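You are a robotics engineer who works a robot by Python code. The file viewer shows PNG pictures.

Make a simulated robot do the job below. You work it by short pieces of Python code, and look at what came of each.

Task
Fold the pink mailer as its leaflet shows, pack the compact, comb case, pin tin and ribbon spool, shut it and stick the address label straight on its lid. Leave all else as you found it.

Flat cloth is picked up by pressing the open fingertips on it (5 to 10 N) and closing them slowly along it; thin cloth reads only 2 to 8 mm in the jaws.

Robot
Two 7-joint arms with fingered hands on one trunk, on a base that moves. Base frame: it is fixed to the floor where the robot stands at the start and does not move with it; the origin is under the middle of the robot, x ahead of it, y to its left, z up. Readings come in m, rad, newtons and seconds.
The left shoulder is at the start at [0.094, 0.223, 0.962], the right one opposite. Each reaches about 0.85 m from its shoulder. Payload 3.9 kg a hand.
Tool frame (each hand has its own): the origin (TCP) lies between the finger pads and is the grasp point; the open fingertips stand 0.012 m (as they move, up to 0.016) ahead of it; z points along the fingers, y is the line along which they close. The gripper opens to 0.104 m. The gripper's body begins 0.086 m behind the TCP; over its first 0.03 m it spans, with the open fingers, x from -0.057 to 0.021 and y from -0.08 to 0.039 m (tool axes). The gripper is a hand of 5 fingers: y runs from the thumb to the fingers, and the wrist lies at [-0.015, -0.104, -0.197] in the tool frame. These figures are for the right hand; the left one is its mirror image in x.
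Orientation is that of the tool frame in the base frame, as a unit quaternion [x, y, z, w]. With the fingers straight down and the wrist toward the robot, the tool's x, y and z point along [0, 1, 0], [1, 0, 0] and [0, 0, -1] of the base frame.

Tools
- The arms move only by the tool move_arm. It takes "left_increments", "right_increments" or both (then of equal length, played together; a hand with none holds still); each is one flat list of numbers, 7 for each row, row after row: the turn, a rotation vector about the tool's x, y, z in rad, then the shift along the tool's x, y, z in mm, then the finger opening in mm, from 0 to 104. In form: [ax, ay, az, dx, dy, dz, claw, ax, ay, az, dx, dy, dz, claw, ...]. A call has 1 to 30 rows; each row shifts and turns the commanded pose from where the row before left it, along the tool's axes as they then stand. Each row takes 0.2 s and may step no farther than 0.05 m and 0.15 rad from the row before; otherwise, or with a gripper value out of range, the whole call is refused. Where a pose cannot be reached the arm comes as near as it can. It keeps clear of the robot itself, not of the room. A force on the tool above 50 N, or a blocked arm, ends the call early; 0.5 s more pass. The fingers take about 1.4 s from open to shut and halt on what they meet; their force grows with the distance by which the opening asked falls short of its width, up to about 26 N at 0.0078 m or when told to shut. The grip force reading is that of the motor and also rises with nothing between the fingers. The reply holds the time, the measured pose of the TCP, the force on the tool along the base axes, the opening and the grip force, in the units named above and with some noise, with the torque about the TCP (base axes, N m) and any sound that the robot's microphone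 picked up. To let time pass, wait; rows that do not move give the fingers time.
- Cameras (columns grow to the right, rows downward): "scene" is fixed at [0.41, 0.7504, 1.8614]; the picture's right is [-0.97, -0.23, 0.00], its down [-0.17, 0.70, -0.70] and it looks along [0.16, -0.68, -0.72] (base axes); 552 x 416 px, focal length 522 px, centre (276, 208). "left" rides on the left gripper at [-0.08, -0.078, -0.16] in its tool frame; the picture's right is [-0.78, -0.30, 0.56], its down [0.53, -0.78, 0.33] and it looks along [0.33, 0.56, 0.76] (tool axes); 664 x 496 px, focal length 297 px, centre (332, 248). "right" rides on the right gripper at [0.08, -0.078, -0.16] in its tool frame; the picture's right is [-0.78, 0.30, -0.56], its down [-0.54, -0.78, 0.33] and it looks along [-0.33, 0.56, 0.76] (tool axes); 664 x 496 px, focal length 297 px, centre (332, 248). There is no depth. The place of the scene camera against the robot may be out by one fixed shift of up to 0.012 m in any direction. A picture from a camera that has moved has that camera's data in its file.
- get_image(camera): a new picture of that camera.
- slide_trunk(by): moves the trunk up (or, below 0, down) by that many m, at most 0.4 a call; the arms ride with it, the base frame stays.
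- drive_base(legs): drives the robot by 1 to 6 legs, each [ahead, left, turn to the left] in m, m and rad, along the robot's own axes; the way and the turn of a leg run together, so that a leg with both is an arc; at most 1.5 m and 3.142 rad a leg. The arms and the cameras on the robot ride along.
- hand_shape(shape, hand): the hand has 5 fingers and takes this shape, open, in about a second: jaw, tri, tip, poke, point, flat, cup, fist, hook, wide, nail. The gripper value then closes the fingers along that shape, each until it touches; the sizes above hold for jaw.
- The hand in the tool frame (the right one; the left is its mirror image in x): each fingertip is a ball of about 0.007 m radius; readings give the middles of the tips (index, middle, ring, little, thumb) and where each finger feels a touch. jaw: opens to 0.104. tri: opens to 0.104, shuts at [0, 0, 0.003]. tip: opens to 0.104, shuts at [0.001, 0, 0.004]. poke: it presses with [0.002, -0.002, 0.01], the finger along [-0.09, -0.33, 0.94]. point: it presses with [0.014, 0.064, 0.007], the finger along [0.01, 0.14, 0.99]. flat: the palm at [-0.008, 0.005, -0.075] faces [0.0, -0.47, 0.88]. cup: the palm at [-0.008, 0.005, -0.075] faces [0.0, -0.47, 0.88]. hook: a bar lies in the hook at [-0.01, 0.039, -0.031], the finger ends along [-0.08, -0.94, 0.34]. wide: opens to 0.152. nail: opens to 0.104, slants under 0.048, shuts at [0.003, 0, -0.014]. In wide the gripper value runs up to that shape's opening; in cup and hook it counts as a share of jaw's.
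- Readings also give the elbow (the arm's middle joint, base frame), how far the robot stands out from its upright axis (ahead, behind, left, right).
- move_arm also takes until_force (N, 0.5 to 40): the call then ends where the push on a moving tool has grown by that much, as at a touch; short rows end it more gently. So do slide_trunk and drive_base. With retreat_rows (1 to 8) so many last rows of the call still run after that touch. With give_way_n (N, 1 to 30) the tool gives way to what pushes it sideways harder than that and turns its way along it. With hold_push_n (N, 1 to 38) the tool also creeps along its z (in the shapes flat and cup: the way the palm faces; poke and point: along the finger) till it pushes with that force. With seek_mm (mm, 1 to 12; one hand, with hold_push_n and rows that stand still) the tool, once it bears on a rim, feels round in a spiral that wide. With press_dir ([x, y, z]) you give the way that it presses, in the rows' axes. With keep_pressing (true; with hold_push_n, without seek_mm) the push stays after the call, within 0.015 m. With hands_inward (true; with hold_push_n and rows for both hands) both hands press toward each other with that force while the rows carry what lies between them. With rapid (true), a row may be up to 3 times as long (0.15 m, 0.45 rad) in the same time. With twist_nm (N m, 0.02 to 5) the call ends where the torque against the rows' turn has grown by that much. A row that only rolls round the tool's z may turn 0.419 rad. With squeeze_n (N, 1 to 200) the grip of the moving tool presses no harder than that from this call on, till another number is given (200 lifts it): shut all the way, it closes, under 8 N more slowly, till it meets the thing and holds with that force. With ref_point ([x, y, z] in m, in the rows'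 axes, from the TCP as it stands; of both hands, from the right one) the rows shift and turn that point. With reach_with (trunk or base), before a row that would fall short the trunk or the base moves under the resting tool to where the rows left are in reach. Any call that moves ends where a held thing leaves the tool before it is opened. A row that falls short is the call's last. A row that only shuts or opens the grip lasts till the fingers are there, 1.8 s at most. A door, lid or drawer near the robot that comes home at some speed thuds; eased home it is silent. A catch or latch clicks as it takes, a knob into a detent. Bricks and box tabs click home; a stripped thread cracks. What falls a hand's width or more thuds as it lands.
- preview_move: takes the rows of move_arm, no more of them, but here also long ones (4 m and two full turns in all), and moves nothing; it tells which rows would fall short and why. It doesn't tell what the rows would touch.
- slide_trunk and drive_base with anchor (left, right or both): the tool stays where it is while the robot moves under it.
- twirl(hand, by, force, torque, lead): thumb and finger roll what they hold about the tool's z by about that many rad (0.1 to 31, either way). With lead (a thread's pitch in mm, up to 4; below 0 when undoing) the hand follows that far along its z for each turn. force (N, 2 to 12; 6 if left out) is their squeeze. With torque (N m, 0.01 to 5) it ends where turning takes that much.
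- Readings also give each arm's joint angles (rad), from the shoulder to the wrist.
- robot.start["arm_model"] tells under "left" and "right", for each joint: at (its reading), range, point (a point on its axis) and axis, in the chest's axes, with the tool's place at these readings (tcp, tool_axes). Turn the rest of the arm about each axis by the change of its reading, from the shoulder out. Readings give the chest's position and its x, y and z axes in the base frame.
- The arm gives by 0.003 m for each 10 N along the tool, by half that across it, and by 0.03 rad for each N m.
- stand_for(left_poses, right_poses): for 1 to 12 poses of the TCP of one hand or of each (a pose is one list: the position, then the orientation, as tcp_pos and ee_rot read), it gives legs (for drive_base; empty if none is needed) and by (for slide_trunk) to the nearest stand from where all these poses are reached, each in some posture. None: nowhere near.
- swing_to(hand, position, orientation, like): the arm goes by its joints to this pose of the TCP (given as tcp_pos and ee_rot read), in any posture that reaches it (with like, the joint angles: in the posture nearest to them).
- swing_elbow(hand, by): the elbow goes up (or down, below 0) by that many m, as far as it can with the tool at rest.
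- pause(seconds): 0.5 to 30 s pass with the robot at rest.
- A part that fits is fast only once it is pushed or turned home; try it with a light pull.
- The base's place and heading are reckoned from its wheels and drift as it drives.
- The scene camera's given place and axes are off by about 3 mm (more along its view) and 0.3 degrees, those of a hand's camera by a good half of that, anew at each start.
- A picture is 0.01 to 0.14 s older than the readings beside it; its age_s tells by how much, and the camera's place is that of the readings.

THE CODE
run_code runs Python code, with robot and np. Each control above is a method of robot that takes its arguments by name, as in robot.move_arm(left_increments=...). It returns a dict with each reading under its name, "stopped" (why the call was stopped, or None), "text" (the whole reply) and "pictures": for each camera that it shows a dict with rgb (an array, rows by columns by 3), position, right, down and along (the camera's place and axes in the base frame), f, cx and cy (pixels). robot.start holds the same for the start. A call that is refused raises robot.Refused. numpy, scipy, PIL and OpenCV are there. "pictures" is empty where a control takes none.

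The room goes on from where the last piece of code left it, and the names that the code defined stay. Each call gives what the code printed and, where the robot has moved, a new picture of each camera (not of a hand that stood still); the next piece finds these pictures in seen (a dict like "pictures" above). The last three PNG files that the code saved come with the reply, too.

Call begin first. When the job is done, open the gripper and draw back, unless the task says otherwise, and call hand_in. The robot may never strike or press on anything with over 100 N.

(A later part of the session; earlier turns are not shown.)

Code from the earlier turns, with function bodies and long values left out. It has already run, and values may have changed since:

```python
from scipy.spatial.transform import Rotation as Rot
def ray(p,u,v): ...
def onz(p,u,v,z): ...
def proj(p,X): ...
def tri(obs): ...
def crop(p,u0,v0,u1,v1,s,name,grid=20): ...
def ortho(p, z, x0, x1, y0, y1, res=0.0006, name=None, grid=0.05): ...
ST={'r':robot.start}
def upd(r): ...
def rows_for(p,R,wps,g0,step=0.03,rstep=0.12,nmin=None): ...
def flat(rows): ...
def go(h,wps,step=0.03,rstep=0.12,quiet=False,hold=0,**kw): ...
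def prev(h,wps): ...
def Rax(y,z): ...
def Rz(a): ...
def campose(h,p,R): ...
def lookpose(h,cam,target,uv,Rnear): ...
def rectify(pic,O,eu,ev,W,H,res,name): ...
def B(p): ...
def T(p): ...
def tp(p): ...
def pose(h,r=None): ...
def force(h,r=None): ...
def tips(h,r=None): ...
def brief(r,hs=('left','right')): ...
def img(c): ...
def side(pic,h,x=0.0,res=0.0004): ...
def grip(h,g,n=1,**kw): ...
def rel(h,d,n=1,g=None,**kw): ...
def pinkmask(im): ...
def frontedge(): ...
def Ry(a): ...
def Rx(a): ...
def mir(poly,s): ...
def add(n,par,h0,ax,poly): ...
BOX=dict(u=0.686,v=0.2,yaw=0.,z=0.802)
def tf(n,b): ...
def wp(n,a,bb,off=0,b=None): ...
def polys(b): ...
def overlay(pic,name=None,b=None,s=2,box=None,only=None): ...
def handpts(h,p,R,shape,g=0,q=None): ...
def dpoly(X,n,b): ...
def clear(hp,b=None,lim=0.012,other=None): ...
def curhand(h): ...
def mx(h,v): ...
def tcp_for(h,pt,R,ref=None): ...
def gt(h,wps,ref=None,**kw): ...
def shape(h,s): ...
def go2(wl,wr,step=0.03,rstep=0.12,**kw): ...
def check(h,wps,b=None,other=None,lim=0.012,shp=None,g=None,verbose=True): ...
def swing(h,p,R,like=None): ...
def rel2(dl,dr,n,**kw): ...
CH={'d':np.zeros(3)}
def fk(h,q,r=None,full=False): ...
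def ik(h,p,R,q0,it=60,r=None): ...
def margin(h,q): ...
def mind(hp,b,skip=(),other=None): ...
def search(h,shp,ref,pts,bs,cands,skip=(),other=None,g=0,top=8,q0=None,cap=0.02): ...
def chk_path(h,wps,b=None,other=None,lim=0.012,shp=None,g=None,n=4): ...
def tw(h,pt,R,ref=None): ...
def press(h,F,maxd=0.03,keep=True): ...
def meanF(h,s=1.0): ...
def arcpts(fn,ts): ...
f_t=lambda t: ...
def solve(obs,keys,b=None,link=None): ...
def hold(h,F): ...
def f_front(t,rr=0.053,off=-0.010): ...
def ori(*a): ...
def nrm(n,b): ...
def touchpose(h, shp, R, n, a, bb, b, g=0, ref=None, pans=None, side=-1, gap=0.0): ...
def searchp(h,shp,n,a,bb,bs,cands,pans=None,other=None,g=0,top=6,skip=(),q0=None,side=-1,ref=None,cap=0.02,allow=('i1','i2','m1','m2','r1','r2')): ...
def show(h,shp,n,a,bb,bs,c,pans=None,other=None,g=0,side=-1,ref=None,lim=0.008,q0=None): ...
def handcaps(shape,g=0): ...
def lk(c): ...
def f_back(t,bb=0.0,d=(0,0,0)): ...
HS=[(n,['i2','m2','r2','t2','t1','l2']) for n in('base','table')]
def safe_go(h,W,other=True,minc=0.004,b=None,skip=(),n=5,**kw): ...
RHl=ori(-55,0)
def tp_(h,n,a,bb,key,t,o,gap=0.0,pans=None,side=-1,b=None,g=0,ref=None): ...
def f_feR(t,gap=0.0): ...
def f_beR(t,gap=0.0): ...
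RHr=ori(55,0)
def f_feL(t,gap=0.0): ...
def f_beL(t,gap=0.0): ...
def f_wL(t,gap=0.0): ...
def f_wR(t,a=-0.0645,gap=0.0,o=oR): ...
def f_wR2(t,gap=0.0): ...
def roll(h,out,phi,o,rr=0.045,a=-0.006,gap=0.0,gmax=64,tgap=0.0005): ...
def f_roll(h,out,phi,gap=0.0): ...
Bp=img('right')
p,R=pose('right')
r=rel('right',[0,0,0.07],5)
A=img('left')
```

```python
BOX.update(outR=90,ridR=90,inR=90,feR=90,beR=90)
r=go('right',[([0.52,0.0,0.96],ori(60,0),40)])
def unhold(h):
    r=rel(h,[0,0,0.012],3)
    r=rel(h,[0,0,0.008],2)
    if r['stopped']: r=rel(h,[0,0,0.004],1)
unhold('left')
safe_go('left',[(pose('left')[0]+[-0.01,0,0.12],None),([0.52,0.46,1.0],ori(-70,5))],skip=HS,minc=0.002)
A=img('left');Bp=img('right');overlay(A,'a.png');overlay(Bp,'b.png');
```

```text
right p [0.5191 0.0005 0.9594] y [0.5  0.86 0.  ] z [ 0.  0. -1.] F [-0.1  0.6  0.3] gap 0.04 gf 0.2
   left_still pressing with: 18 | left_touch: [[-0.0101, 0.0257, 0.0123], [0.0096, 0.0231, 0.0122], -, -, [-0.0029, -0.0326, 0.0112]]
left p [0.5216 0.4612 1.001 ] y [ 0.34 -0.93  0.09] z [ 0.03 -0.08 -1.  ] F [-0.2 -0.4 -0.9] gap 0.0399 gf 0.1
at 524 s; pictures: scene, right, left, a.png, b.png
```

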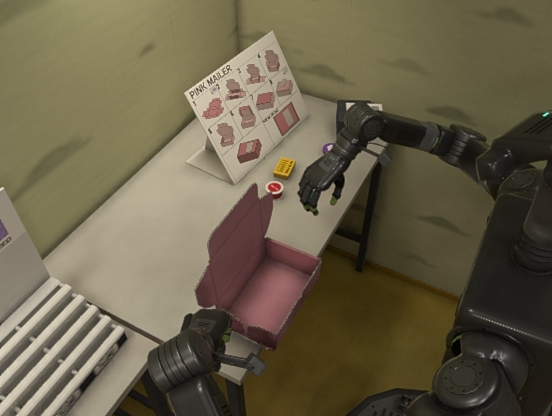

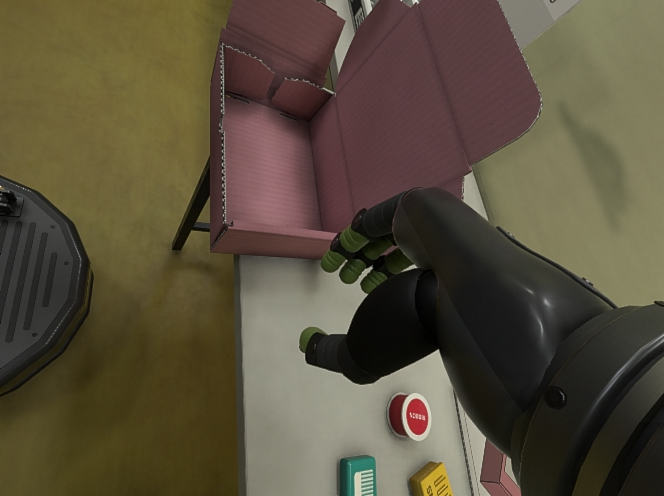

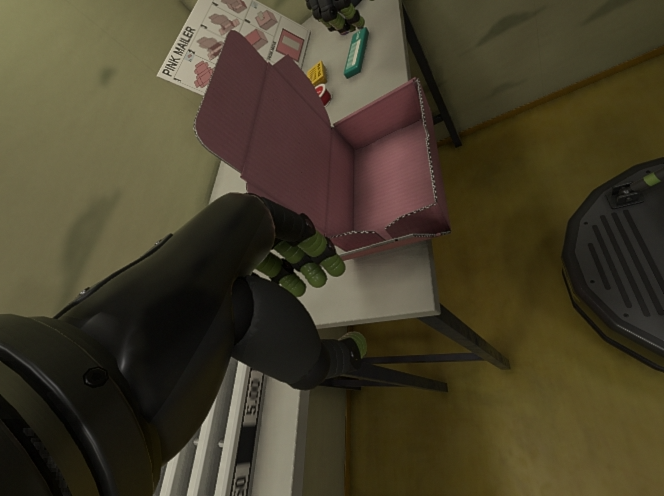

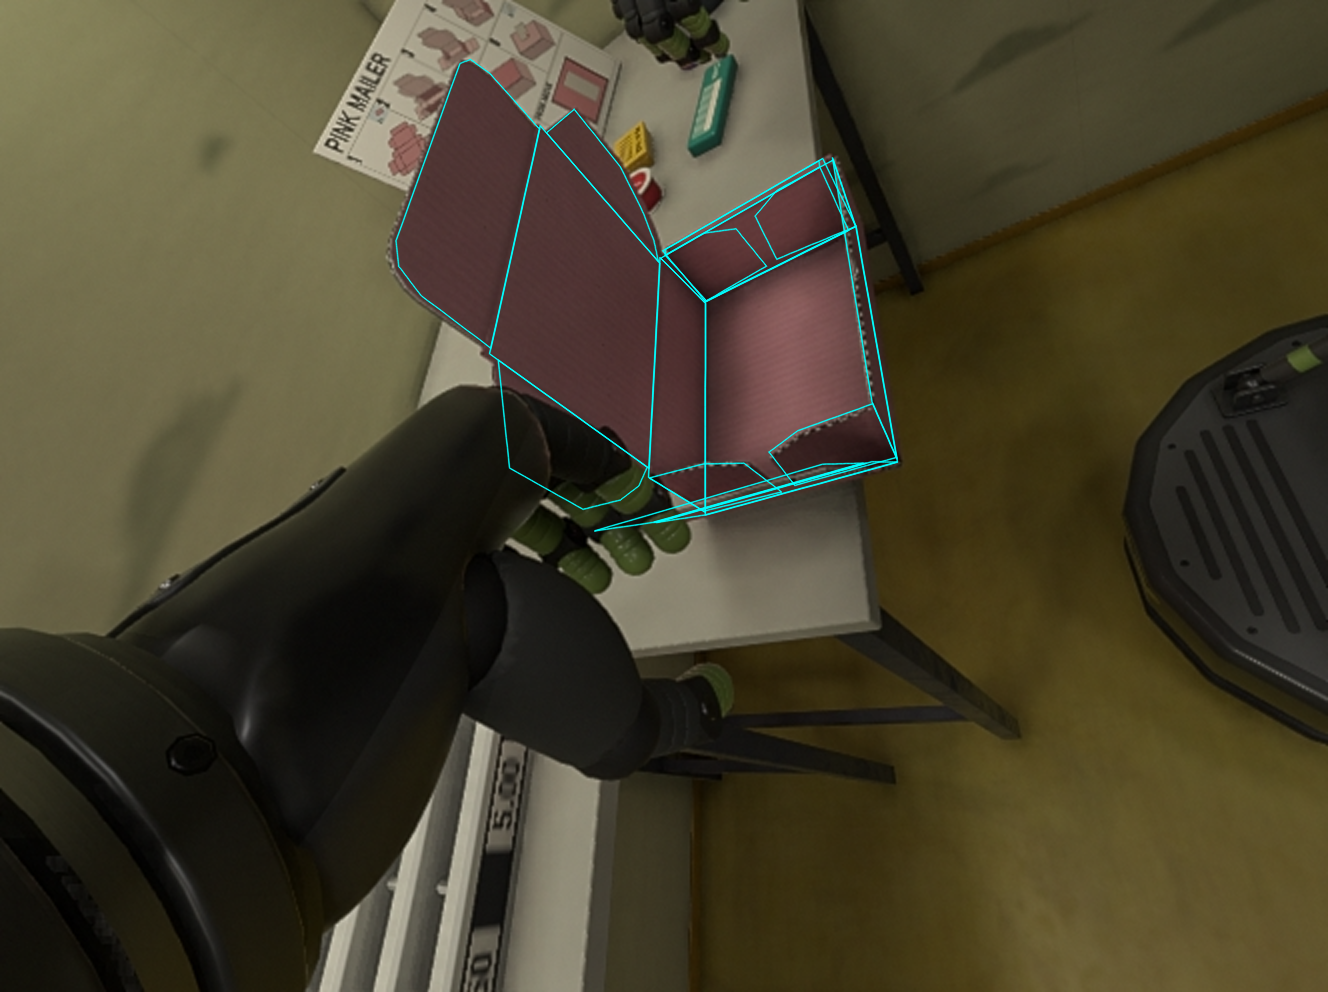

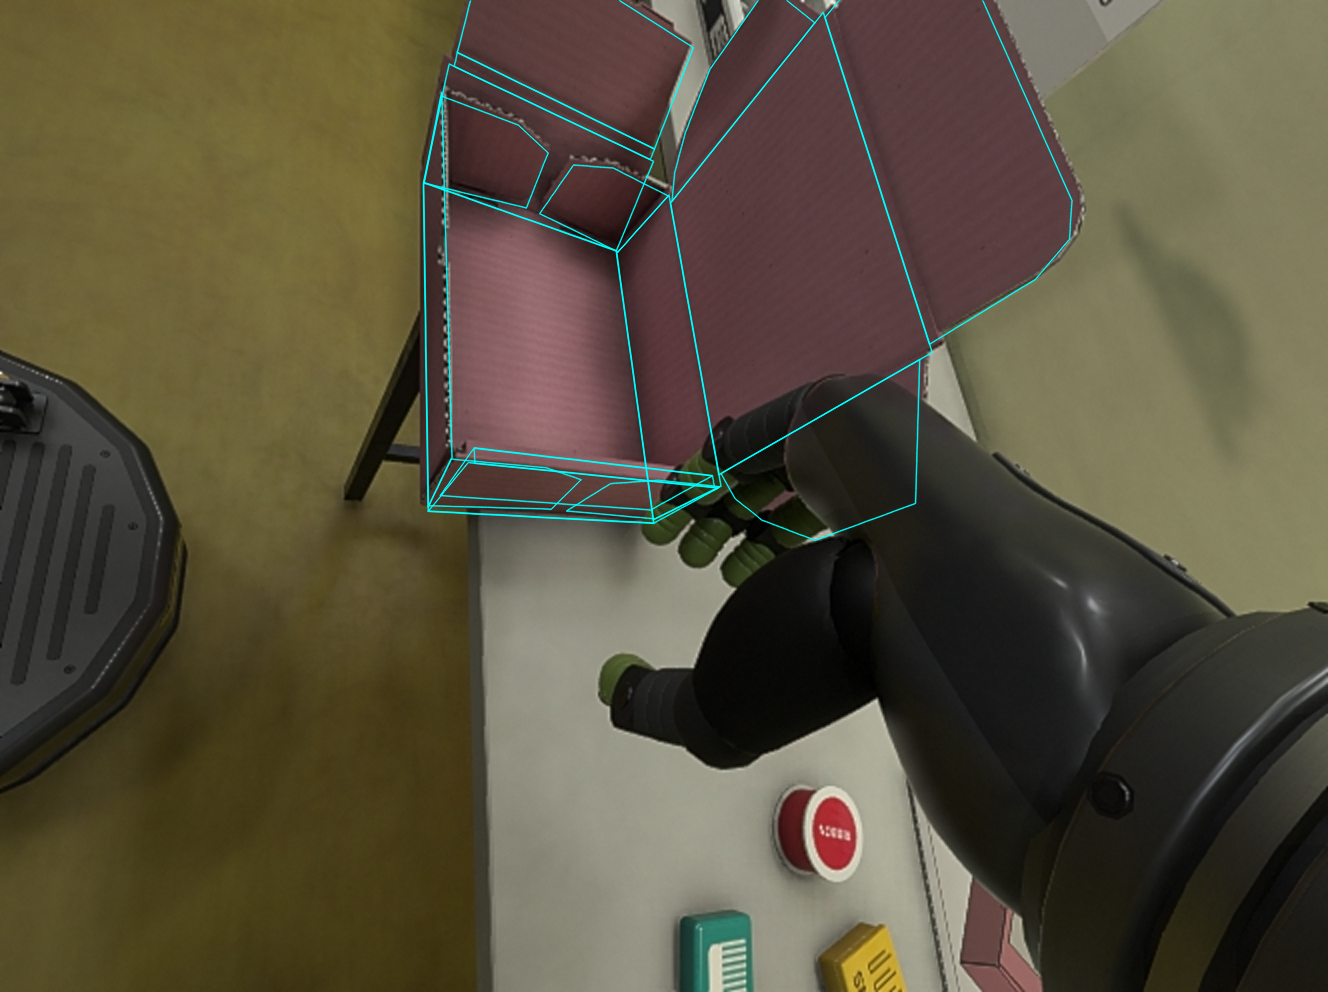

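```python
BOX.update(v=0.2008,outL=62)
ph=wp('base',-0.006,-0.044,0.013)
safe_go('right',[(ph+[-0.01,0,0.12],RHr),(ph+[0,0,0.012],RHr)],minc=0.002)
press('right',18,0.025)
p0=f_roll('left',62,0,0.012)
safe_go('left',[(p0[0]+[0,0.02,0.04],p0[1],64),p0],minc=0.004)
r=go('left',[f_roll('left',o_,ph_) for o_,ph_ in((65,0),(72,2),(80,4),(86,6),(90,12),(90,25),(90,40),(90,55),(90,65),(90,75),(90,85),(90,95))],step=0.005,rstep=0.04);print(meanF('left',0.6))
overlay(img('right'),'b.png',b=dict(BOX,outL=90,ridL=47,inL=47),box=(140,0,460,240),s=3);
```

```text
right p [0.5569 0.1561 0.8257] y [0.57 0.82 0.  ] z [ 0.  0. -1.] F [ 0.5 -1.  -0.2] gap 0.0402 gf 0.0
right p [0.5572 0.157  0.8158] y [0.57 0.82 0.01] z [ 0.    0.01 -1.  ] F [ 0.4  0.5 18.5] gap 0.0412 gf 0.0
   left_mean force: [-0.19, 0.12, 0.3] | right_mean force: [0.15, 0.49, 15.21] | right_still pressing with: 18 | right_touch: [[0.0097, 0.028, 0.0115], -, -, -, [0.0038, -0.0316, 0.0117]]
left p [0.5447 0.4495 0.8891] y [ 0.07 -0.99  0.1 ] z [ 0.   -0.1  -0.99] F [ 0.2 -0.4  0.1] gap 0.0652 gf 0.1
   right_still pressing with: 18 | right_touch: [[0.01, 0.0274, 0.0109], -, -, -, [0.0044, -0.0324, 0.0121]]
left p [0.5438 0.3031 0.8779] y [ 0.07 -0.98  0.2 ] z [ 0.02 -0.2  -0.98] F [-0.7  1.3  1.6] gap 0.0648 gf 0.0
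   left_touch: [-, [0.0085, 0.0378, 0.0118], -, -, -] | right_still pressing with: 18 | right_touch: [[0.0097, 0.0296, 0.0118], -, -, -, [0.0049, -0.0322, 0.011]]
[-0.04  0.35  1.84]
at 543 s; pictures: scene, right, left, b.png
```

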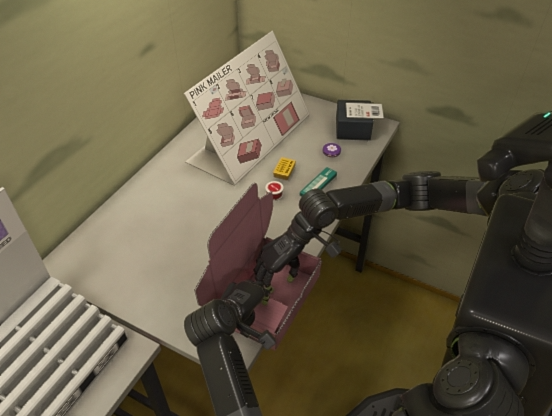

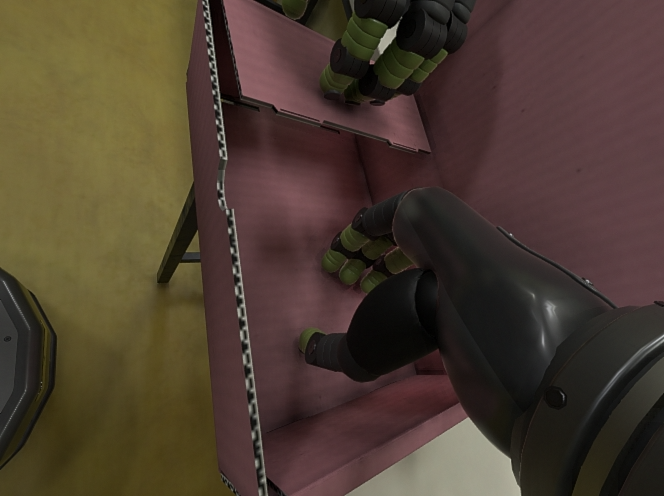

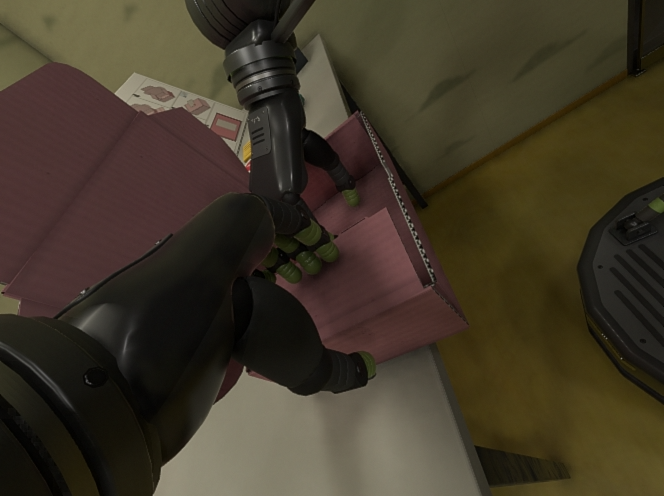

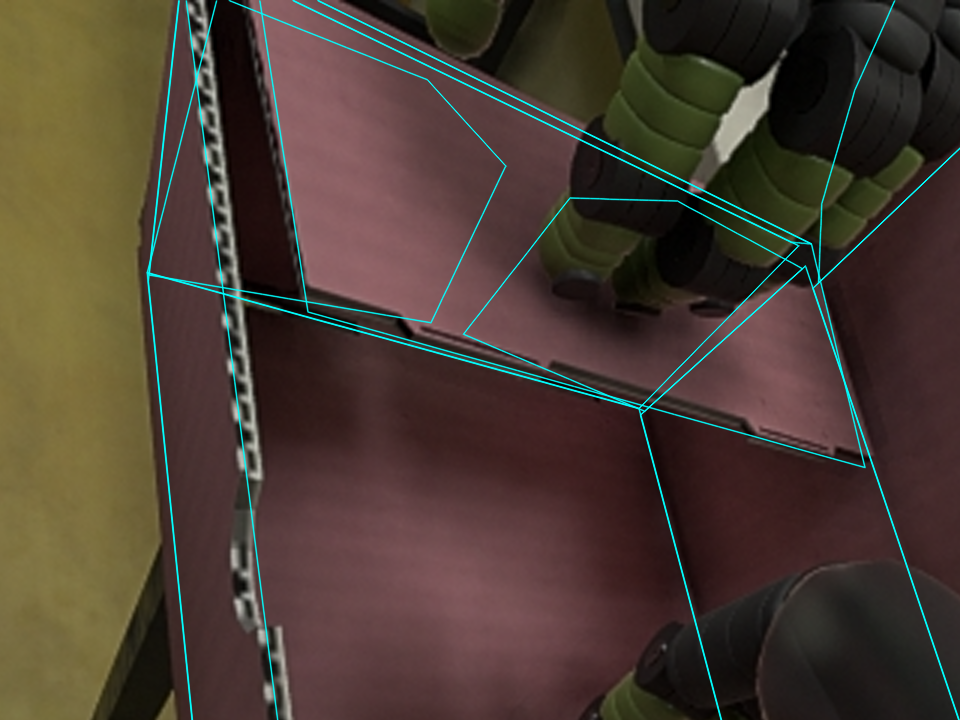

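```python
r=go('left',[f_roll('left',90,ph_) for ph_ in(105,115,125,135,145,153,161,167)],step=0.004,rstep=0.04,hold=2);print(tips('left'))
A1=img('right')
p,R=pose('left')
r=grip('left',34,2);brief(r,('left',))
r=go('left',[([p[0],0.3045,0.8185],ori(-89,0))],step=0.004);print(tips('left'))
r=go('left',[([p[0],0.309,0.8185],ori(-89,0),20)],step=0.002)
r=go('left',[([p[0],0.3125,0.8185],ori(-89,0),0)],step=0.001,hold=6);print(tips('left'))
crop(A1,190,30,430,200,4,'a.png');crop(img('right'),190,30,430,200,4,'b.png')
```

```text
left p [0.545  0.3083 0.837 ] y [ 0.07 -1.    0.03] z [ 0.   -0.03 -1.  ] F [0.3 2.5 6.9] gap 0.0245 gf 7.9
   left_mean force: [0.07, 3.59, 7.77] | left_touch: [[-0.0066, 0.0116, 0.0047], [0.0123, 0.013, 0.0054], -, -, [-0.001, -0.0113, 0.0025]] | right_mean force: [0.28, 0.07, 17.07] | right_still pressing with: 18 | right_touch: [[0.0105, 0.0289, 0.012], -, -, -, [0.004, -0.0315, 0.0123]]
[[0.5399 0.292  0.8345]
 [0.557  0.292  0.8349]
 [0.5727 0.2907 0.8387]
 [0.5888 0.2946 0.8499]
 [0.544  0.324  0.8344]]
left p [0.545  0.3071 0.8382] y [ 0.07 -1.    0.03] z [ 0.   -0.03 -1.  ] F [ 0.4 -0.3  0.7] gap 0.035 gf 0.1
   left_mean force: [-0.24, -0.38, 1.73] | left_touch: [-, [0.0114, 0.0203, 0.0072], [0.0282, 0.0189, 0.0024], -, -] | right_mean force: [-0.04, 0.65, 17.49] | right_still pressing with: 18 | right_touch: [[0.01, 0.0281, 0.0119], -, -, -, [0.0043, -0.0318, 0.0123]]
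left p [0.5438 0.3026 0.8148] y [ 0.02 -1.   -0.  ] z [ 0.  0. -1.] F [-0.2 -1.2  4.7] gap 0.0338 gf 0.0
   left_touch: [[-0.0105, 0.0254, 0.0121], [0.0086, 0.0211, 0.009], -, -, -] | right_still pressing with: 18 | right_touch: [[0.0093, 0.029, 0.0125], -, -, -, [0.0034, -0.0309, 0.0117]]
[[0.5382 0.2785 0.8111]
 [0.5549 0.2784 0.8107]
 [0.5705 0.278  0.8154]
 [0.5861 0.2764 0.8267]
 [0.5433 0.3273 0.8118]]
left p [0.5458 0.3118 0.8147] y [ 0.01 -1.   -0.01] z [-0.    0.01 -1.  ] F [-0.   2.2 -4.9] gap 0.0181 gf 10.0
   left_touch: [[-0.006, 0.0091, 0.0041], [0.0109, 0.009, 0.0031], [0.0266, 0.0092, 0.0003], -, [-0.0008, -0.0058, 0.0014]] | right_still pressing with: 18 | right_touch: [[0.0086, 0.0281, 0.0123], -, -, -, [0.0046, -0.0293, 0.0102]]
left p [0.5461 0.3127 0.8187] y [ 0.01 -1.    0.  ] z [ 0.  0. -1.] F [ 0.2  4.2 -5.2] gap 0.0103 gf 26.2
   left_mean force: [1.14, 3.74, -5.87] | left_touch: [[-0.0069, 0.0049, 0.0026], [0.0108, 0.0052, 0.0019], [0.0271, 0.0058, -0.0002], [0.0419, 0.0062, -0.012], [-0.001, -0.0042, 0.0002]] | right_mean force: [-0.56, -1.51, 18.84] | right_still pressing with: 18 | right_touch: [[0.0098, 0.0269, 0.0111], [-0.007, 0.0241, 0.0113], -, -, [0.0045, -0.03, 0.0113]]
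[[0.5392 0.3042 0.8162]
 [0.5574 0.3026 0.8164]
 [0.5731 0.302  0.8209]
 [0.5887 0.3023 0.8309]
 [0.5449 0.3215 0.8182]]
at 555 s; pictures: scene, left, a.png, b.png
```

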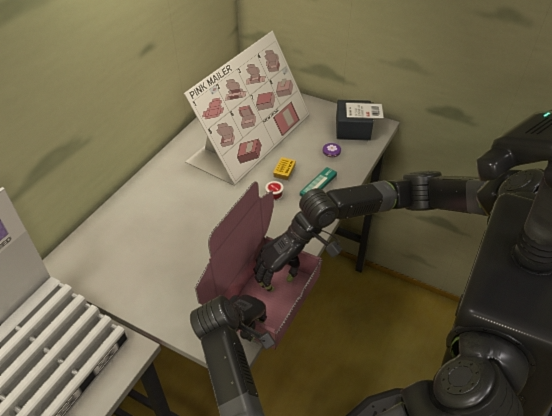

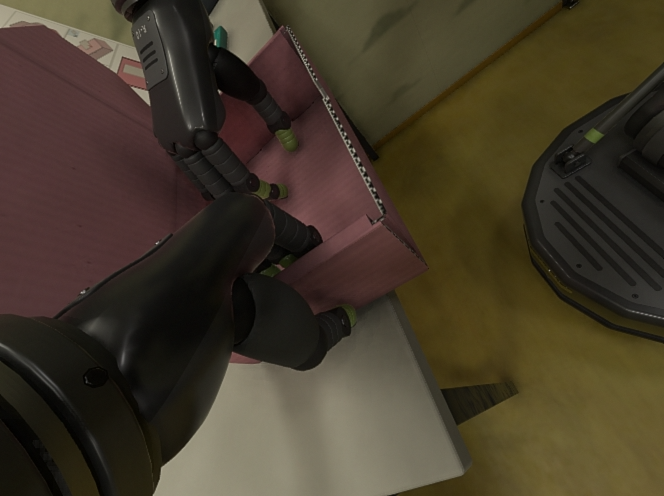

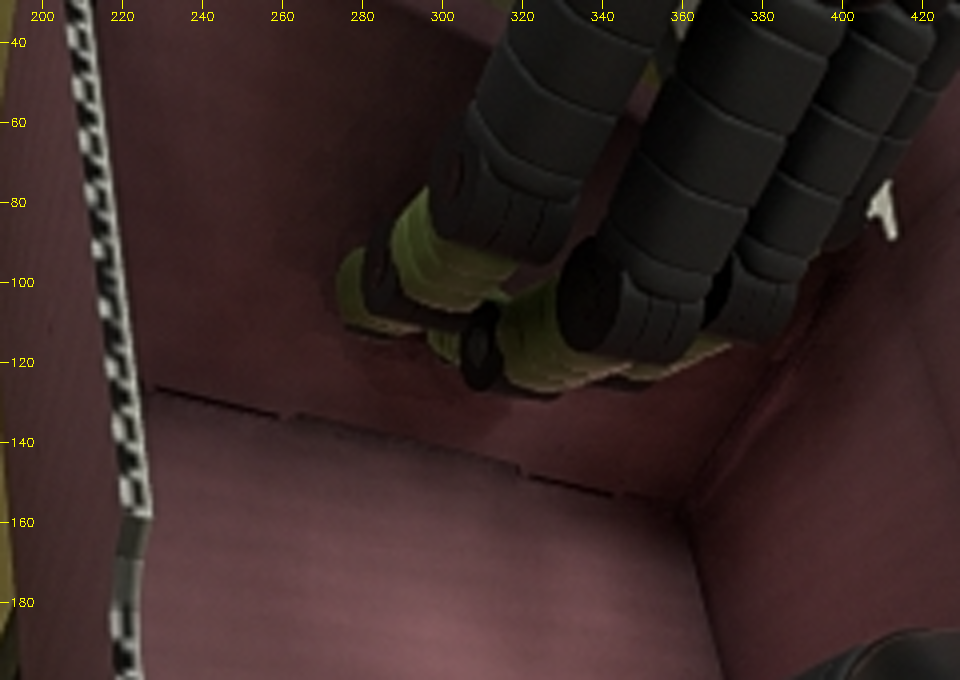

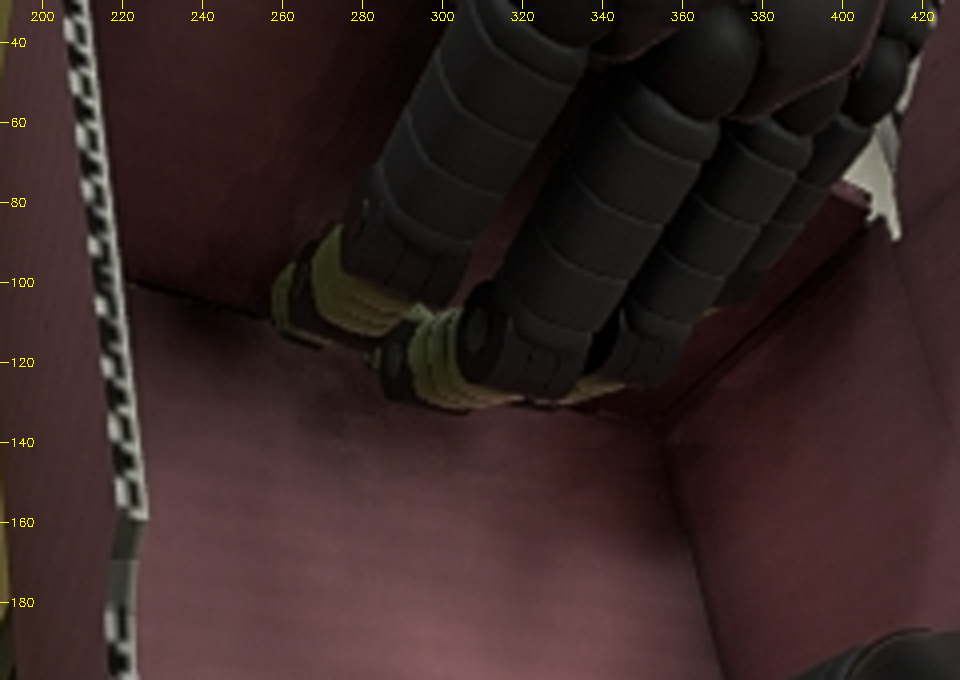

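```python
r=rel('left',[0,0.0005,-0.002],2);brief(r,('left',))
r=grip('left',0,4);brief(r,('left',))
r=grip('left',36,3);brief(r,('left',))
r=rel('left',[0,0,0.07],5);brief(r,('left',))
crop(img('right'),190,0,430,180,4,'b.png')
```

```text
left p [0.5458 0.3115 0.8166] y [ 0.01 -1.    0.  ] z [ 0.  0. -1.] F [-0.1  3.5 -5.4] gap 0.0103 gf 25.8
   left_touch: [[-0.0064, 0.0055, 0.0021], [0.0112, 0.0044, 0.0036], [0.0273, 0.0063, -0.0003], [0.042, 0.0061, -0.0119], [-0.0011, -0.0036, 0.0012]] | right_still pressing with: 18 | right_touch: [[0.0101, 0.0268, 0.011], [-0.0072, 0.0233, 0.0106], -, -, [0.0036, -0.0302, 0.0115]]
left p [0.5457 0.3115 0.8165] y [ 0.01 -1.    0.  ] z [ 0.  0. -1.] F [-0.2  4.  -5.8] gap 0.0103 gf 25.8
   left_mean force: [1.52, 3.54, -5.33] | left_touch: [[-0.0079, 0.005, 0.0016], [0.0109, 0.0057, 0.0037], [0.0272, 0.0054, -0.0013], [0.0423, 0.0057, -0.0119], [-0.0012, -0.0034, 0.0009]] | right_mean force: [-0.96, -1.22, 17.98] | right_still pressing with: 18 | right_touch: [[0.0101, 0.0267, 0.011], [-0.007, 0.0234, 0.0114], -, -, [0.0047, -0.0301, 0.0114]]
left p [0.5455 0.3125 0.8169] y [ 0.01 -1.    0.  ] z [ 0. -0. -1.] F [-0.2  0.  -0.2] gap 0.0361 gf 0.1
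   left_mean force: [0.07, 0.81, -1.09] | right_mean force: [-0.04, -0.85, 17.19] | right_still pressing with: 18 | right_touch: [[0.0093, 0.0268, 0.0107], [-0.0073, 0.0246, 0.0104], -, -, [0.0043, -0.0289, 0.0103]] | heard: click, click
left p [0.5447 0.3108 0.889 ] y [ 0.01 -1.    0.  ] z [ 0. -0. -1.] F [ 0.  -0.2  0.9] gap 0.0361 gf 0.1
   right_still pressing with: 18 | right_touch: [[0.01, 0.0273, 0.0111], [-0.0065, 0.0255, 0.0107], -, -, [0.0045, -0.0286, 0.0106]]
at 561 s; pictures: scene, left, b.png
```

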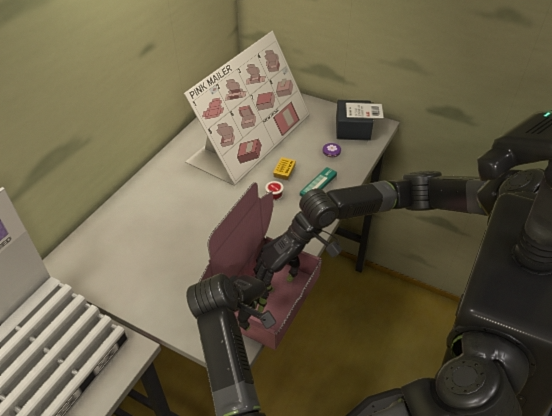

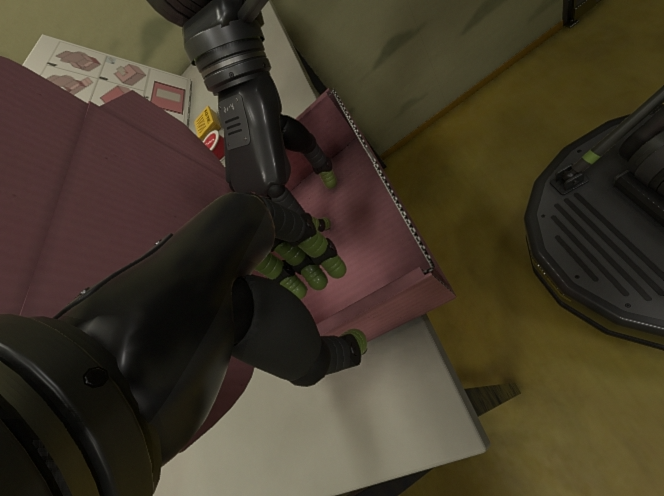

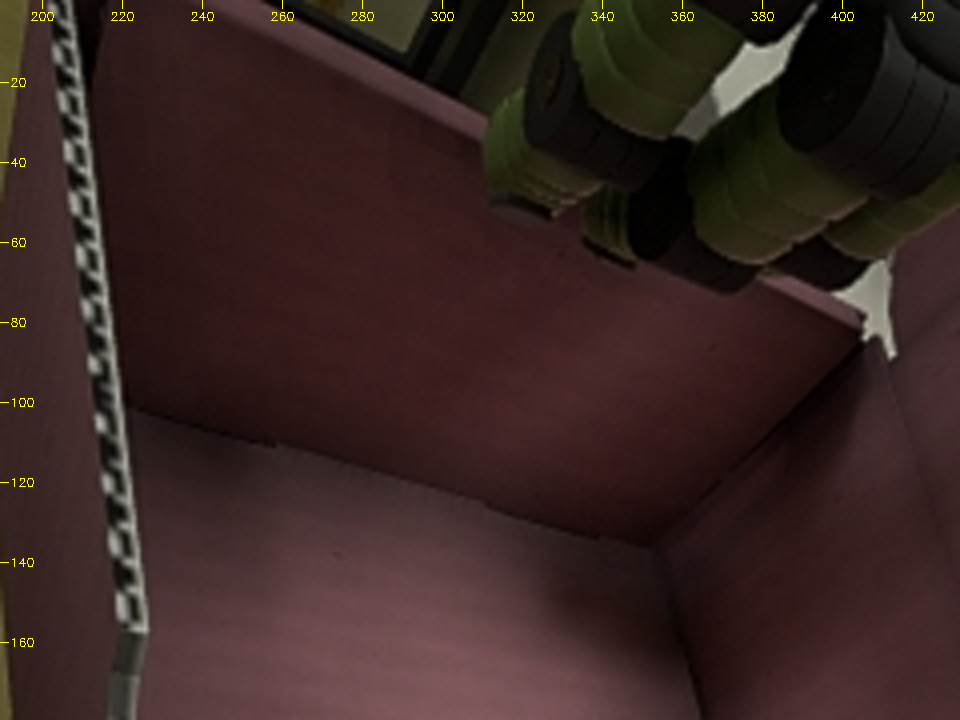

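```python
BOX.update(outL=90,ridL=90,inL=90,feL=90,beL=90)
unhold('right')
safe_go('right',[(pose('right')[0]+[-0.01,0,0.11],None),([0.50,-0.02,0.97],ori(50,5))],skip=HS,minc=0.002)
r=go('left',[([0.50,0.42,0.97],ori(-55,5))])
A=img('left');Bp=img('right');overlay(A,'a.png');overlay(Bp,'b.png');
```

```text
right p [ 0.5    -0.0173  0.971 ] y [0.64 0.77 0.08] z [ 0.06  0.06 -1.  ] F [ 0.7 -0.   0.3] gap 0.0413 gf 0.1
left p [0.498  0.4195 0.9693] y [ 0.57 -0.82  0.09] z [ 0.05 -0.07 -1.  ] F [-0.3  0.8 -0.3] gap 0.0361 gf 0.0
at 568 s; pictures: scene, right, left, a.png, b.png
```

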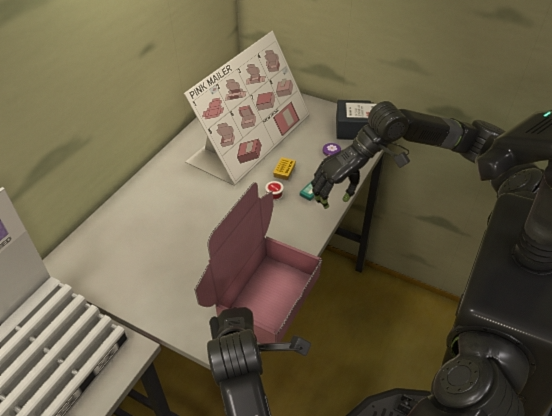

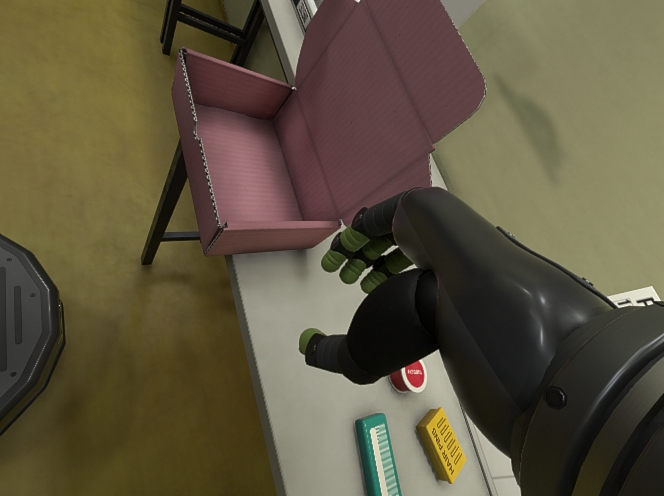

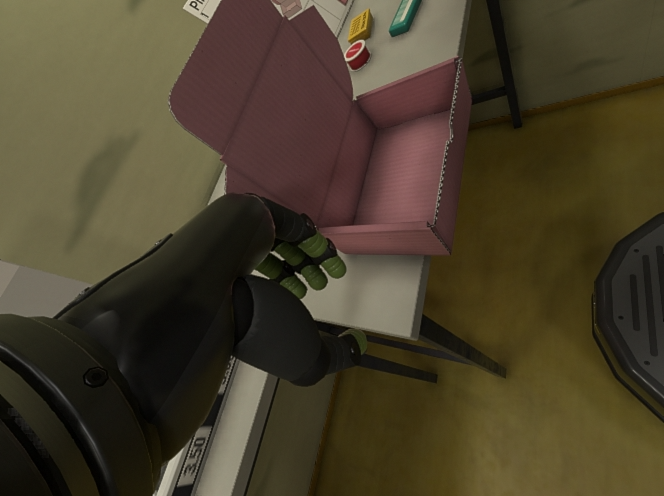

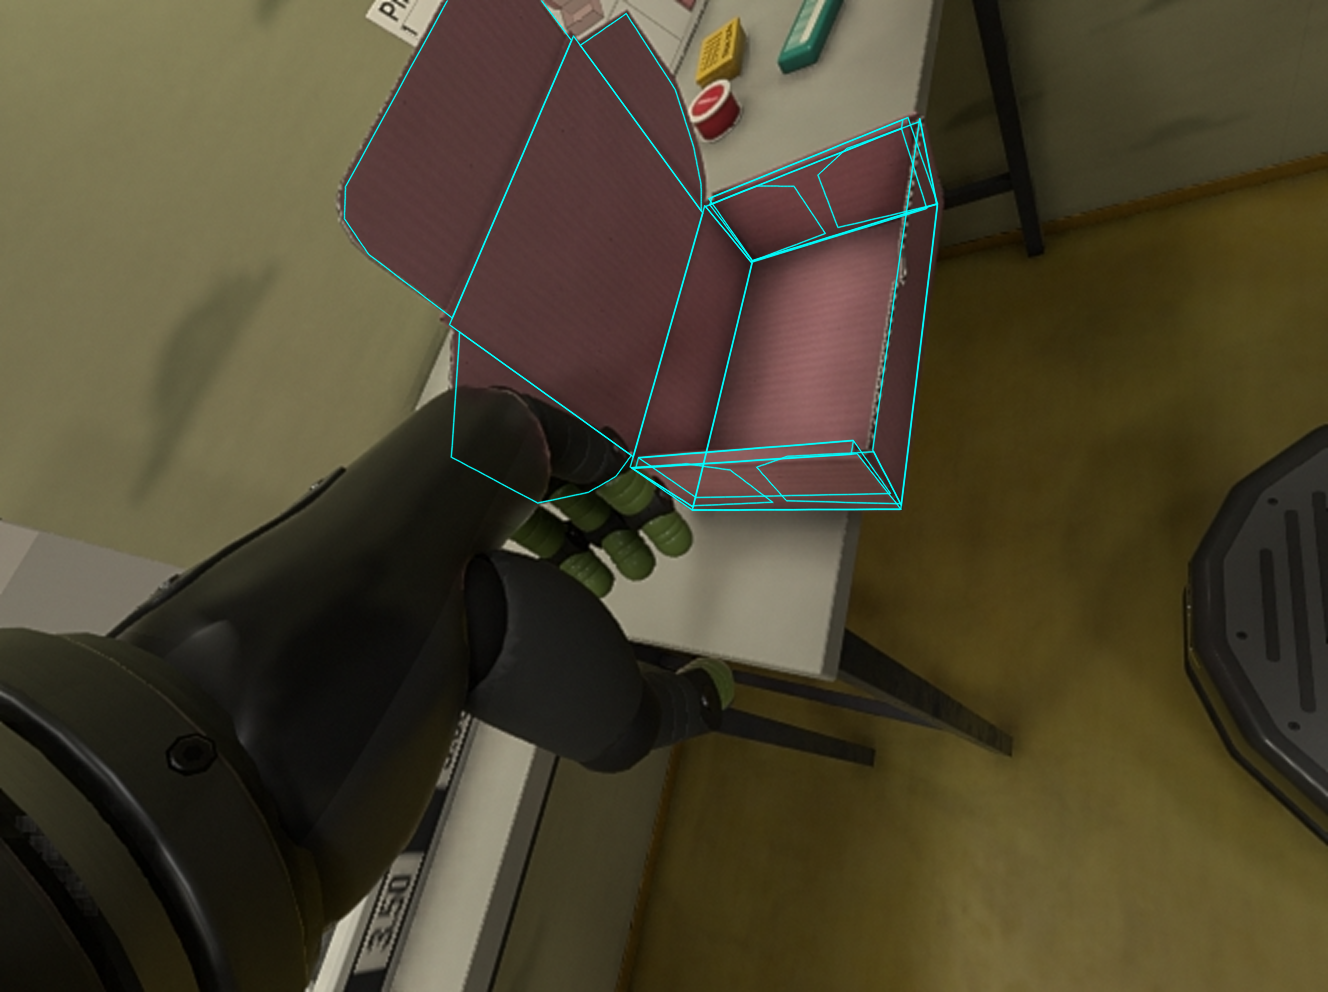

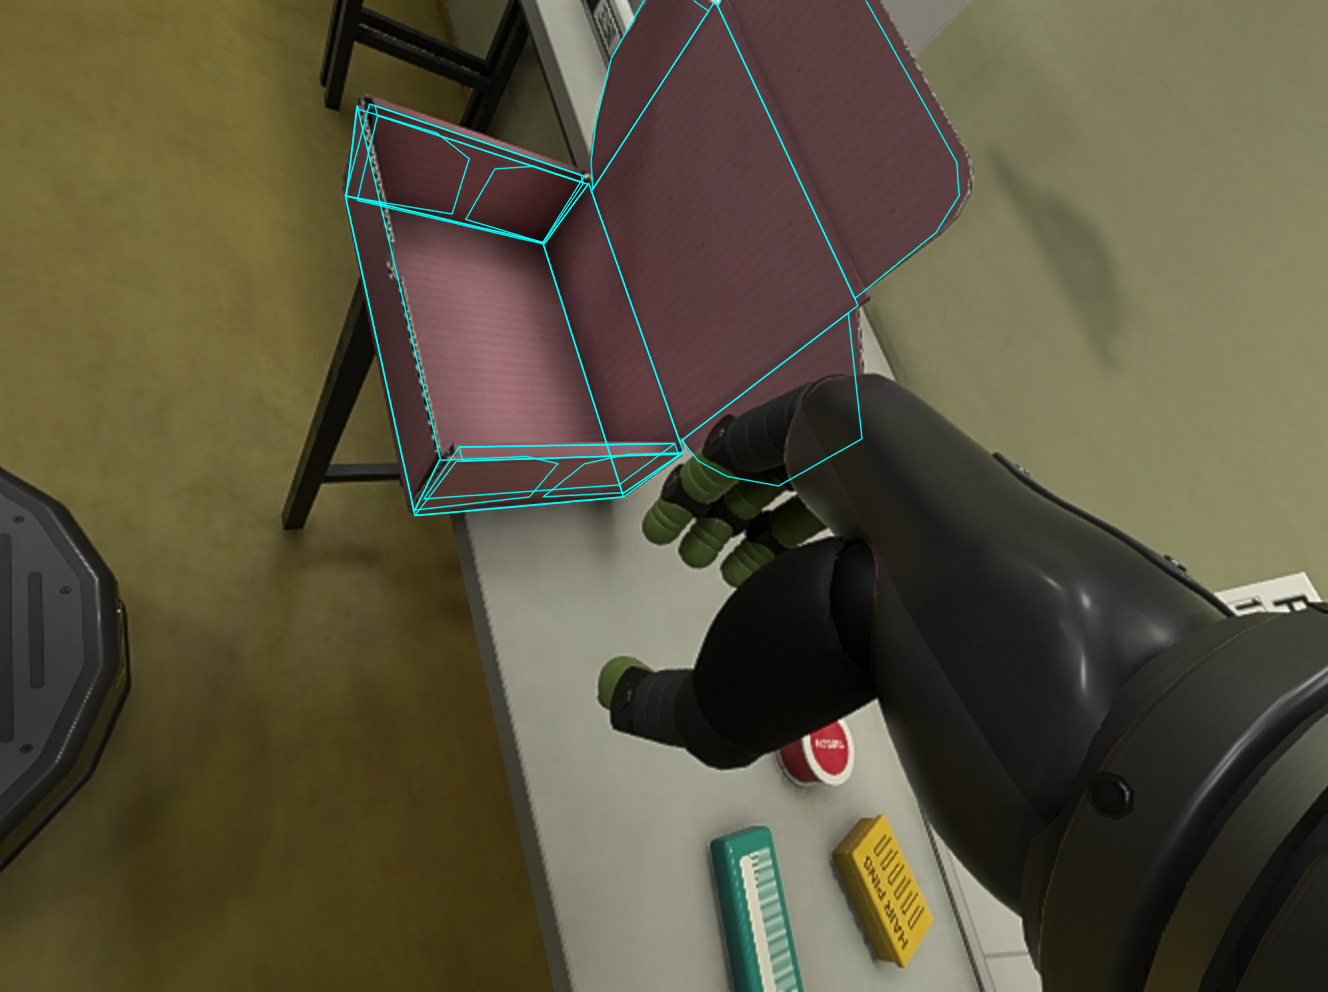

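```python
BOX.update(z=0.802,front=85,back=86,lid=3.5,u=0.5645,v=0.2012)
def peg(phi,yaw=75,tilt=0,gi=0.0,gt_=0.0,ri=0.050,rt=0.018,b0=None,bi=-0.066,bt=-0.076):
    b=dict(b0 or BOX);b['tuck']=phi;oi=-0.009;ot=0.010
    zd=np.array([np.cos(np.radians(yaw))*np.cos(np.radians(tilt)),np.sin(np.radians(yaw))*np.cos(np.radians(tilt)),-np.sin(np.radians(tilt))])
    for it in range(12):
        Pi=wp('tuck',0.286+ri,bi,oi,b);Pt=wp('lid',0.286-rt,bt,ot,b)
        d=Pi-Pt;d=d-zd*(d@zd);D=np.linalg.norm(d);Dy=np.sqrt(max(D*D-0.006**2,1e-6));g=max(0,Dy*1000-14)
        R=Rax(d,zd)*Rot.from_rotvec([0,0,np.arctan2(0.006,Dy)])
        p=(Pi+Pt)/2-R.apply([0.003,0,0.0035])
        hp=handpts('right',p,R,'jaw',g);fi=np.array([n[0] in 'imrl' and n[-1].isdigit() for n in hp[0]]);th=np.array([n[0]=='t' for n in hp[0]])
        di=(dpoly(hp[1][fi],'tuck',b)-hp[2][fi]).min()-gi;dt=(dpoly(hp[1][th],'lid',b)-hp[2][th]).min()-gt_
        oi+=di*0.9;ot-=dt*0.9
        if abs(di)<3e-4 and abs(dt)<3e-4: break
    return (p,R,g),b
phl=wp('base',-0.006,0.05,0.013);q,e=ik('left',phl,RHl,ST['r']['left_joint angles']);hpL=handpts('left',phl,RHl,'jaw',40,q)
for du in(0,0.06):
  CH['d']=np.array([du,0,0])
  for yaw,tilt in((75,0),(75,15),(85,10),(65,15)):
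    print('du',du,yaw,tilt);q=ST['r']['right_joint angles']
    for phi in(0,35,70,105):
        (p,R,g),b=peg(phi,yaw,tilt);q,e=ik('right',p,R,q,it=150)
        print('  ',phi,p,round(g),'e%.3f'%e,q.round(1),clear(handpts('right',p,R,'jaw',g,q),b,0.002,hpL))
CH['d']=np.zeros(3)
```

```text
du 0 75 0
   0 [0.6481 0.1265 1.0286] 57 e0.000 [ 0.5  0.1 -0.1  1.4  2.3 -0.9 -1.2] lid/t2:0 tuck/i1:0 tuck/i2:1
   35 [0.6319 0.1264 1.0287] 52 e0.000 [ 0.6  0.1 -0.   1.2  2.3 -1.3 -1.6] lid/t2:0 tuck/i1:0 tuck/i2:1
   70 [0.6197 0.1265 1.0192] 42 e0.000 [ 0.8  0.1 -0.1  1.   2.3 -1.6 -2. ] lid/t2:0 tuck/i1:2 tuck/i2:0
   105 [0.615  0.1267 1.0054] 29 e0.000 [ 0.9  0.2 -0.1  0.9  2.1 -1.9 -2.5] lid/t1:0 lid/t2:1 tuck/i2:0 flR/t0:-1 flR/t1:1
du 0 75 15
   0 [0.6485 0.1264 1.0298] 58 e0.000 [ 0.6  0.3 -0.2  1.5  2.1 -0.8 -1. ] lid/t2:0 tuck/i1:0 tuck/i2:2
   35 [0.6319 0.1266 1.0291] 51 e0.000 [ 0.7  0.3 -0.2  1.3  2.2 -1.2 -1.5] lid/t2:0 tuck/i1:1 tuck/i2:0
   70 [0.6206 0.127  1.0205] 42 e0.000 [ 0.8  0.3 -0.2  1.1  2.2 -1.5 -1.9] lid/t2:0 tuck/i2:0
   105 [0.6153 0.1275 1.0066] 30 e0.000 [ 0.9  0.3 -0.3  1.   2.1 -1.8 -2.3] lid/t1:0 lid/t2:1 tuck/i2:0 tuck/t1:0 flR/t0:0 flR/t1:0
du 0 85 10
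   0 [0.6473 0.1268 1.0295] 57 e0.000 [ 0.7  0.3 -0.2  1.2  2.3 -1.1 -1.1] lid/t2:0 tuck/i1:0 tuck/i2:1
   35 [0.6322 0.1269 1.0288] 51 e0.000 [ 0.8  0.2 -0.2  1.   2.3 -1.4 -1.5] lid/t1:1 lid/t2:0 tuck/i2:0 flR/t0:1 flR/t1:2
   70 [0.6198 0.1271 1.0198] 41 e0.000 [ 0.9  0.2 -0.2  0.9  2.3 -1.7 -1.9] lid/t1:0 lid/t2:1 tuck/i2:0 flR/t0:-2 flR/t1:1
   105 [0.6134 0.1273 1.0057] 24 e0.000 [ 1.1  0.2 -0.3  0.7  2.1 -2.  -2.4] lid/t1:0 tuck/i2:0 flR/t0:-7 flR/t1:-2
du 0 65 15
   0 [0.6496 0.1261 1.0297] 59 e0.000 [ 0.5  0.3 -0.2  1.6  2.  -0.6 -1. ] lid/t2:0 tuck/i1:0
   35 [0.6322 0.1264 1.0293] 51 e0.000 [ 0.6  0.3 -0.1  1.5  2.1 -1.1 -1.5] lid/t2:0 tuck/i1:0 tuck/i2:1
   70 [0.6212 0.1268 1.0206] 42 e0.000 [ 0.7  0.3 -0.1  1.3  2.1 -1.4 -1.9] lid/t2:0 tuck/i2:0
   105 [0.616  0.1275 1.0074] 32 e0.000 [ 0.8  0.3 -0.2  1.3  2.  -1.6 -2.3] lid/t2:0 tuck/i2:0 tuck/t1:-1 tuck/t2:1
du 0.06 75 0
   0 [0.6481 0.1265 1.0286] 57 e0.000 [ 0.4  0.2 -0.1  1.6  2.3 -0.8 -1.1] lid/t2:0 tuck/i1:0 tuck/i2:1
   35 [0.6319 0.1264 1.0287] 52 e0.000 [ 0.5  0.1 -0.   1.5  2.3 -1.2 -1.5] lid/t2:0 tuck/i1:0 tuck/i2:1
   70 [0.6197 0.1265 1.0192] 42 e0.000 [ 0.6  0.2 -0.   1.4  2.3 -1.5 -1.9] lid/t2:0 tuck/i1:2 tuck/i2:0
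   105 [0.615  0.1267 1.0054] 29 e0.000 [ 0.7  0.2 -0.1  1.3  2.1 -1.8 -2.4] lid/t1:0 lid/t2:1 tuck/i2:0 flR/t0:-1 flR/t1:1
du 0.06 75 15
   0 [0.6485 0.1264 1.0298] 58 e0.000 [ 0.4  0.4 -0.2  1.7  2.1 -0.8 -1. ] lid/t2:0 tuck/i1:0 tuck/i2:2
   35 [0.6319 0.1266 1.0291] 51 e0.000 [ 0.5  0.3 -0.1  1.6  2.2 -1.1 -1.4] lid/t2:0 tuck/i1:1 tuck/i2:0
   70 [0.6206 0.127  1.0205] 42 e0.000 [ 0.6  0.3 -0.2  1.5  2.2 -1.4 -1.8] lid/t2:0 tuck/i2:0
   105 [0.6153 0.1275 1.0066] 30 e0.000 [ 0.7  0.3 -0.2  1.4  2.1 -1.7 -2.2] lid/t1:0 lid/t2:1 tuck/i2:0 tuck/t1:0 flR/t0:0 flR/t1:0
du 0.06 85 10
   0 [0.6473 0.1268 1.0295] 57 e0.000 [ 0.5  0.3 -0.2  1.5  2.3 -1.  -1.1] lid/t2:0 tuck/i1:0 tuck/i2:1
   35 [0.6322 0.1269 1.0288] 51 e0.000 [ 0.6  0.3 -0.2  1.4  2.3 -1.3 -1.4] lid/t1:1 lid/t2:0 tuck/i2:0 flR/t0:1 flR/t1:2
   70 [0.6198 0.1271 1.0198] 41 e0.000 [ 0.7  0.2 -0.2  1.3  2.3 -1.6 -1.8] lid/t1:0 lid/t2:1 tuck/i2:0 flR/t0:-2 flR/t1:1
   105 [0.6134 0.1273 1.0057] 24 e0.000 [ 0.8  0.2 -0.2  1.2  2.2 -1.9 -2.2] lid/t1:0 tuck/i2:0 flR/t0:-7 flR/t1:-2
du 0.06 65 15
   0 [0.6496 0.1261 1.0297] 59 e0.000 [ 0.4  0.4 -0.2  1.9  2.  -0.5 -0.9] lid/t2:0 tuck/i1:0
   35 [0.6322 0.1264 1.0293] 51 e0.000 [ 0.4  0.3 -0.1  1.7  2.1 -1.  -1.4] lid/t2:0 tuck/i1:0 tuck/i2:1
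   70 [0.6212 0.1268 1.0206] 42 e0.000 [ 0.5  0.3 -0.1  1.6  2.1 -1.3 -1.8] lid/t2:0 tuck/i2:0
   105 [0.616  0.1275 1.0074] 32 e0.000 [ 0.6  0.4 -0.2  1.6  2.  -1.5 -2.2] lid/t2:0 tuck/i2:0 tuck/t1:-1 tuck/t2:1
at 568 s; pictures: none, as the robot has not moved
```

```python
phl=wp('base',-0.006,0.048,0.0115)
safe_go('left',[(phl+[-0.01,0,0.12],RHl,40),(phl+[0,0,0.012],RHl)],minc=0.002)
press('left',18,0.025)
def f_tk(phi,gi=0.0,gt_=0.0): return peg(phi,68,8,gi,gt_,rt=0.022)[0]
p0=f_tk(0,0.012,0.010)
W=[(p0[0]+[-0.06,-0.14,0.0],p0[1],p0[2]),(p0[0]+[0,-0.10,0.0],p0[1]),p0]
prev('right',W)
safe_go('right',W,minc=0.003);print(tips('right'))
overlay(img('right'),'a.png');overlay(img('scene'),'c.png',s=5,box=(170,150,380,360));
```

```text
left p [0.5609 0.2499 0.8257] y [ 0.57 -0.82  0.  ] z [-0. -0. -1.] F [-0.7  0.7 -0.1] gap 0.0399 gf 0.1
left p [0.5595 0.2507 0.8154] y [ 0.57 -0.82 -0.  ] z [-0. -0. -1.] F [-2.1  1.4 18.6] gap 0.0388 gf 0.0
   left_mean force: [-0.99, 1.11, 15.71] | left_still pressing with: 18 | left_touch: [[-0.0099, 0.03, 0.0122], -, -, -, [-0.0042, -0.0314, 0.0126]] | right_mean force: [0.09, -0.03, 0.1]
every row is in reach
right fingertips at the last pose, as now bent (base frame): [[0.675, -0.039, 1.052], [0.685, -0.049, 1.042], [0.693, -0.061, 1.033], [0.696, -0.079, 1.028], [0.649, -0.03, 1.004]]
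right p [0.651  0.1269 1.0266] y [ 0.58 -0.11  0.81] z [ 0.37  0.92 -0.14] F [ 1.3 -0.4  0.4] gap 0.0713 gf 0.1
   left_still pressing with: 18 | left_touch: [[-0.01, 0.0296, 0.0121], [0.0063, 0.0246, 0.0127], -, -, [-0.0045, -0.0308, 0.012]]
[[0.6737 0.128  1.0656]
 [0.6847 0.1212 1.0551]
 [0.6972 0.1112 1.0462]
 [0.7046 0.0933 1.0415]
 [0.6257 0.1348 0.99  ]]
at 581 s; pictures: scene, right, left, a.png, c.png
```

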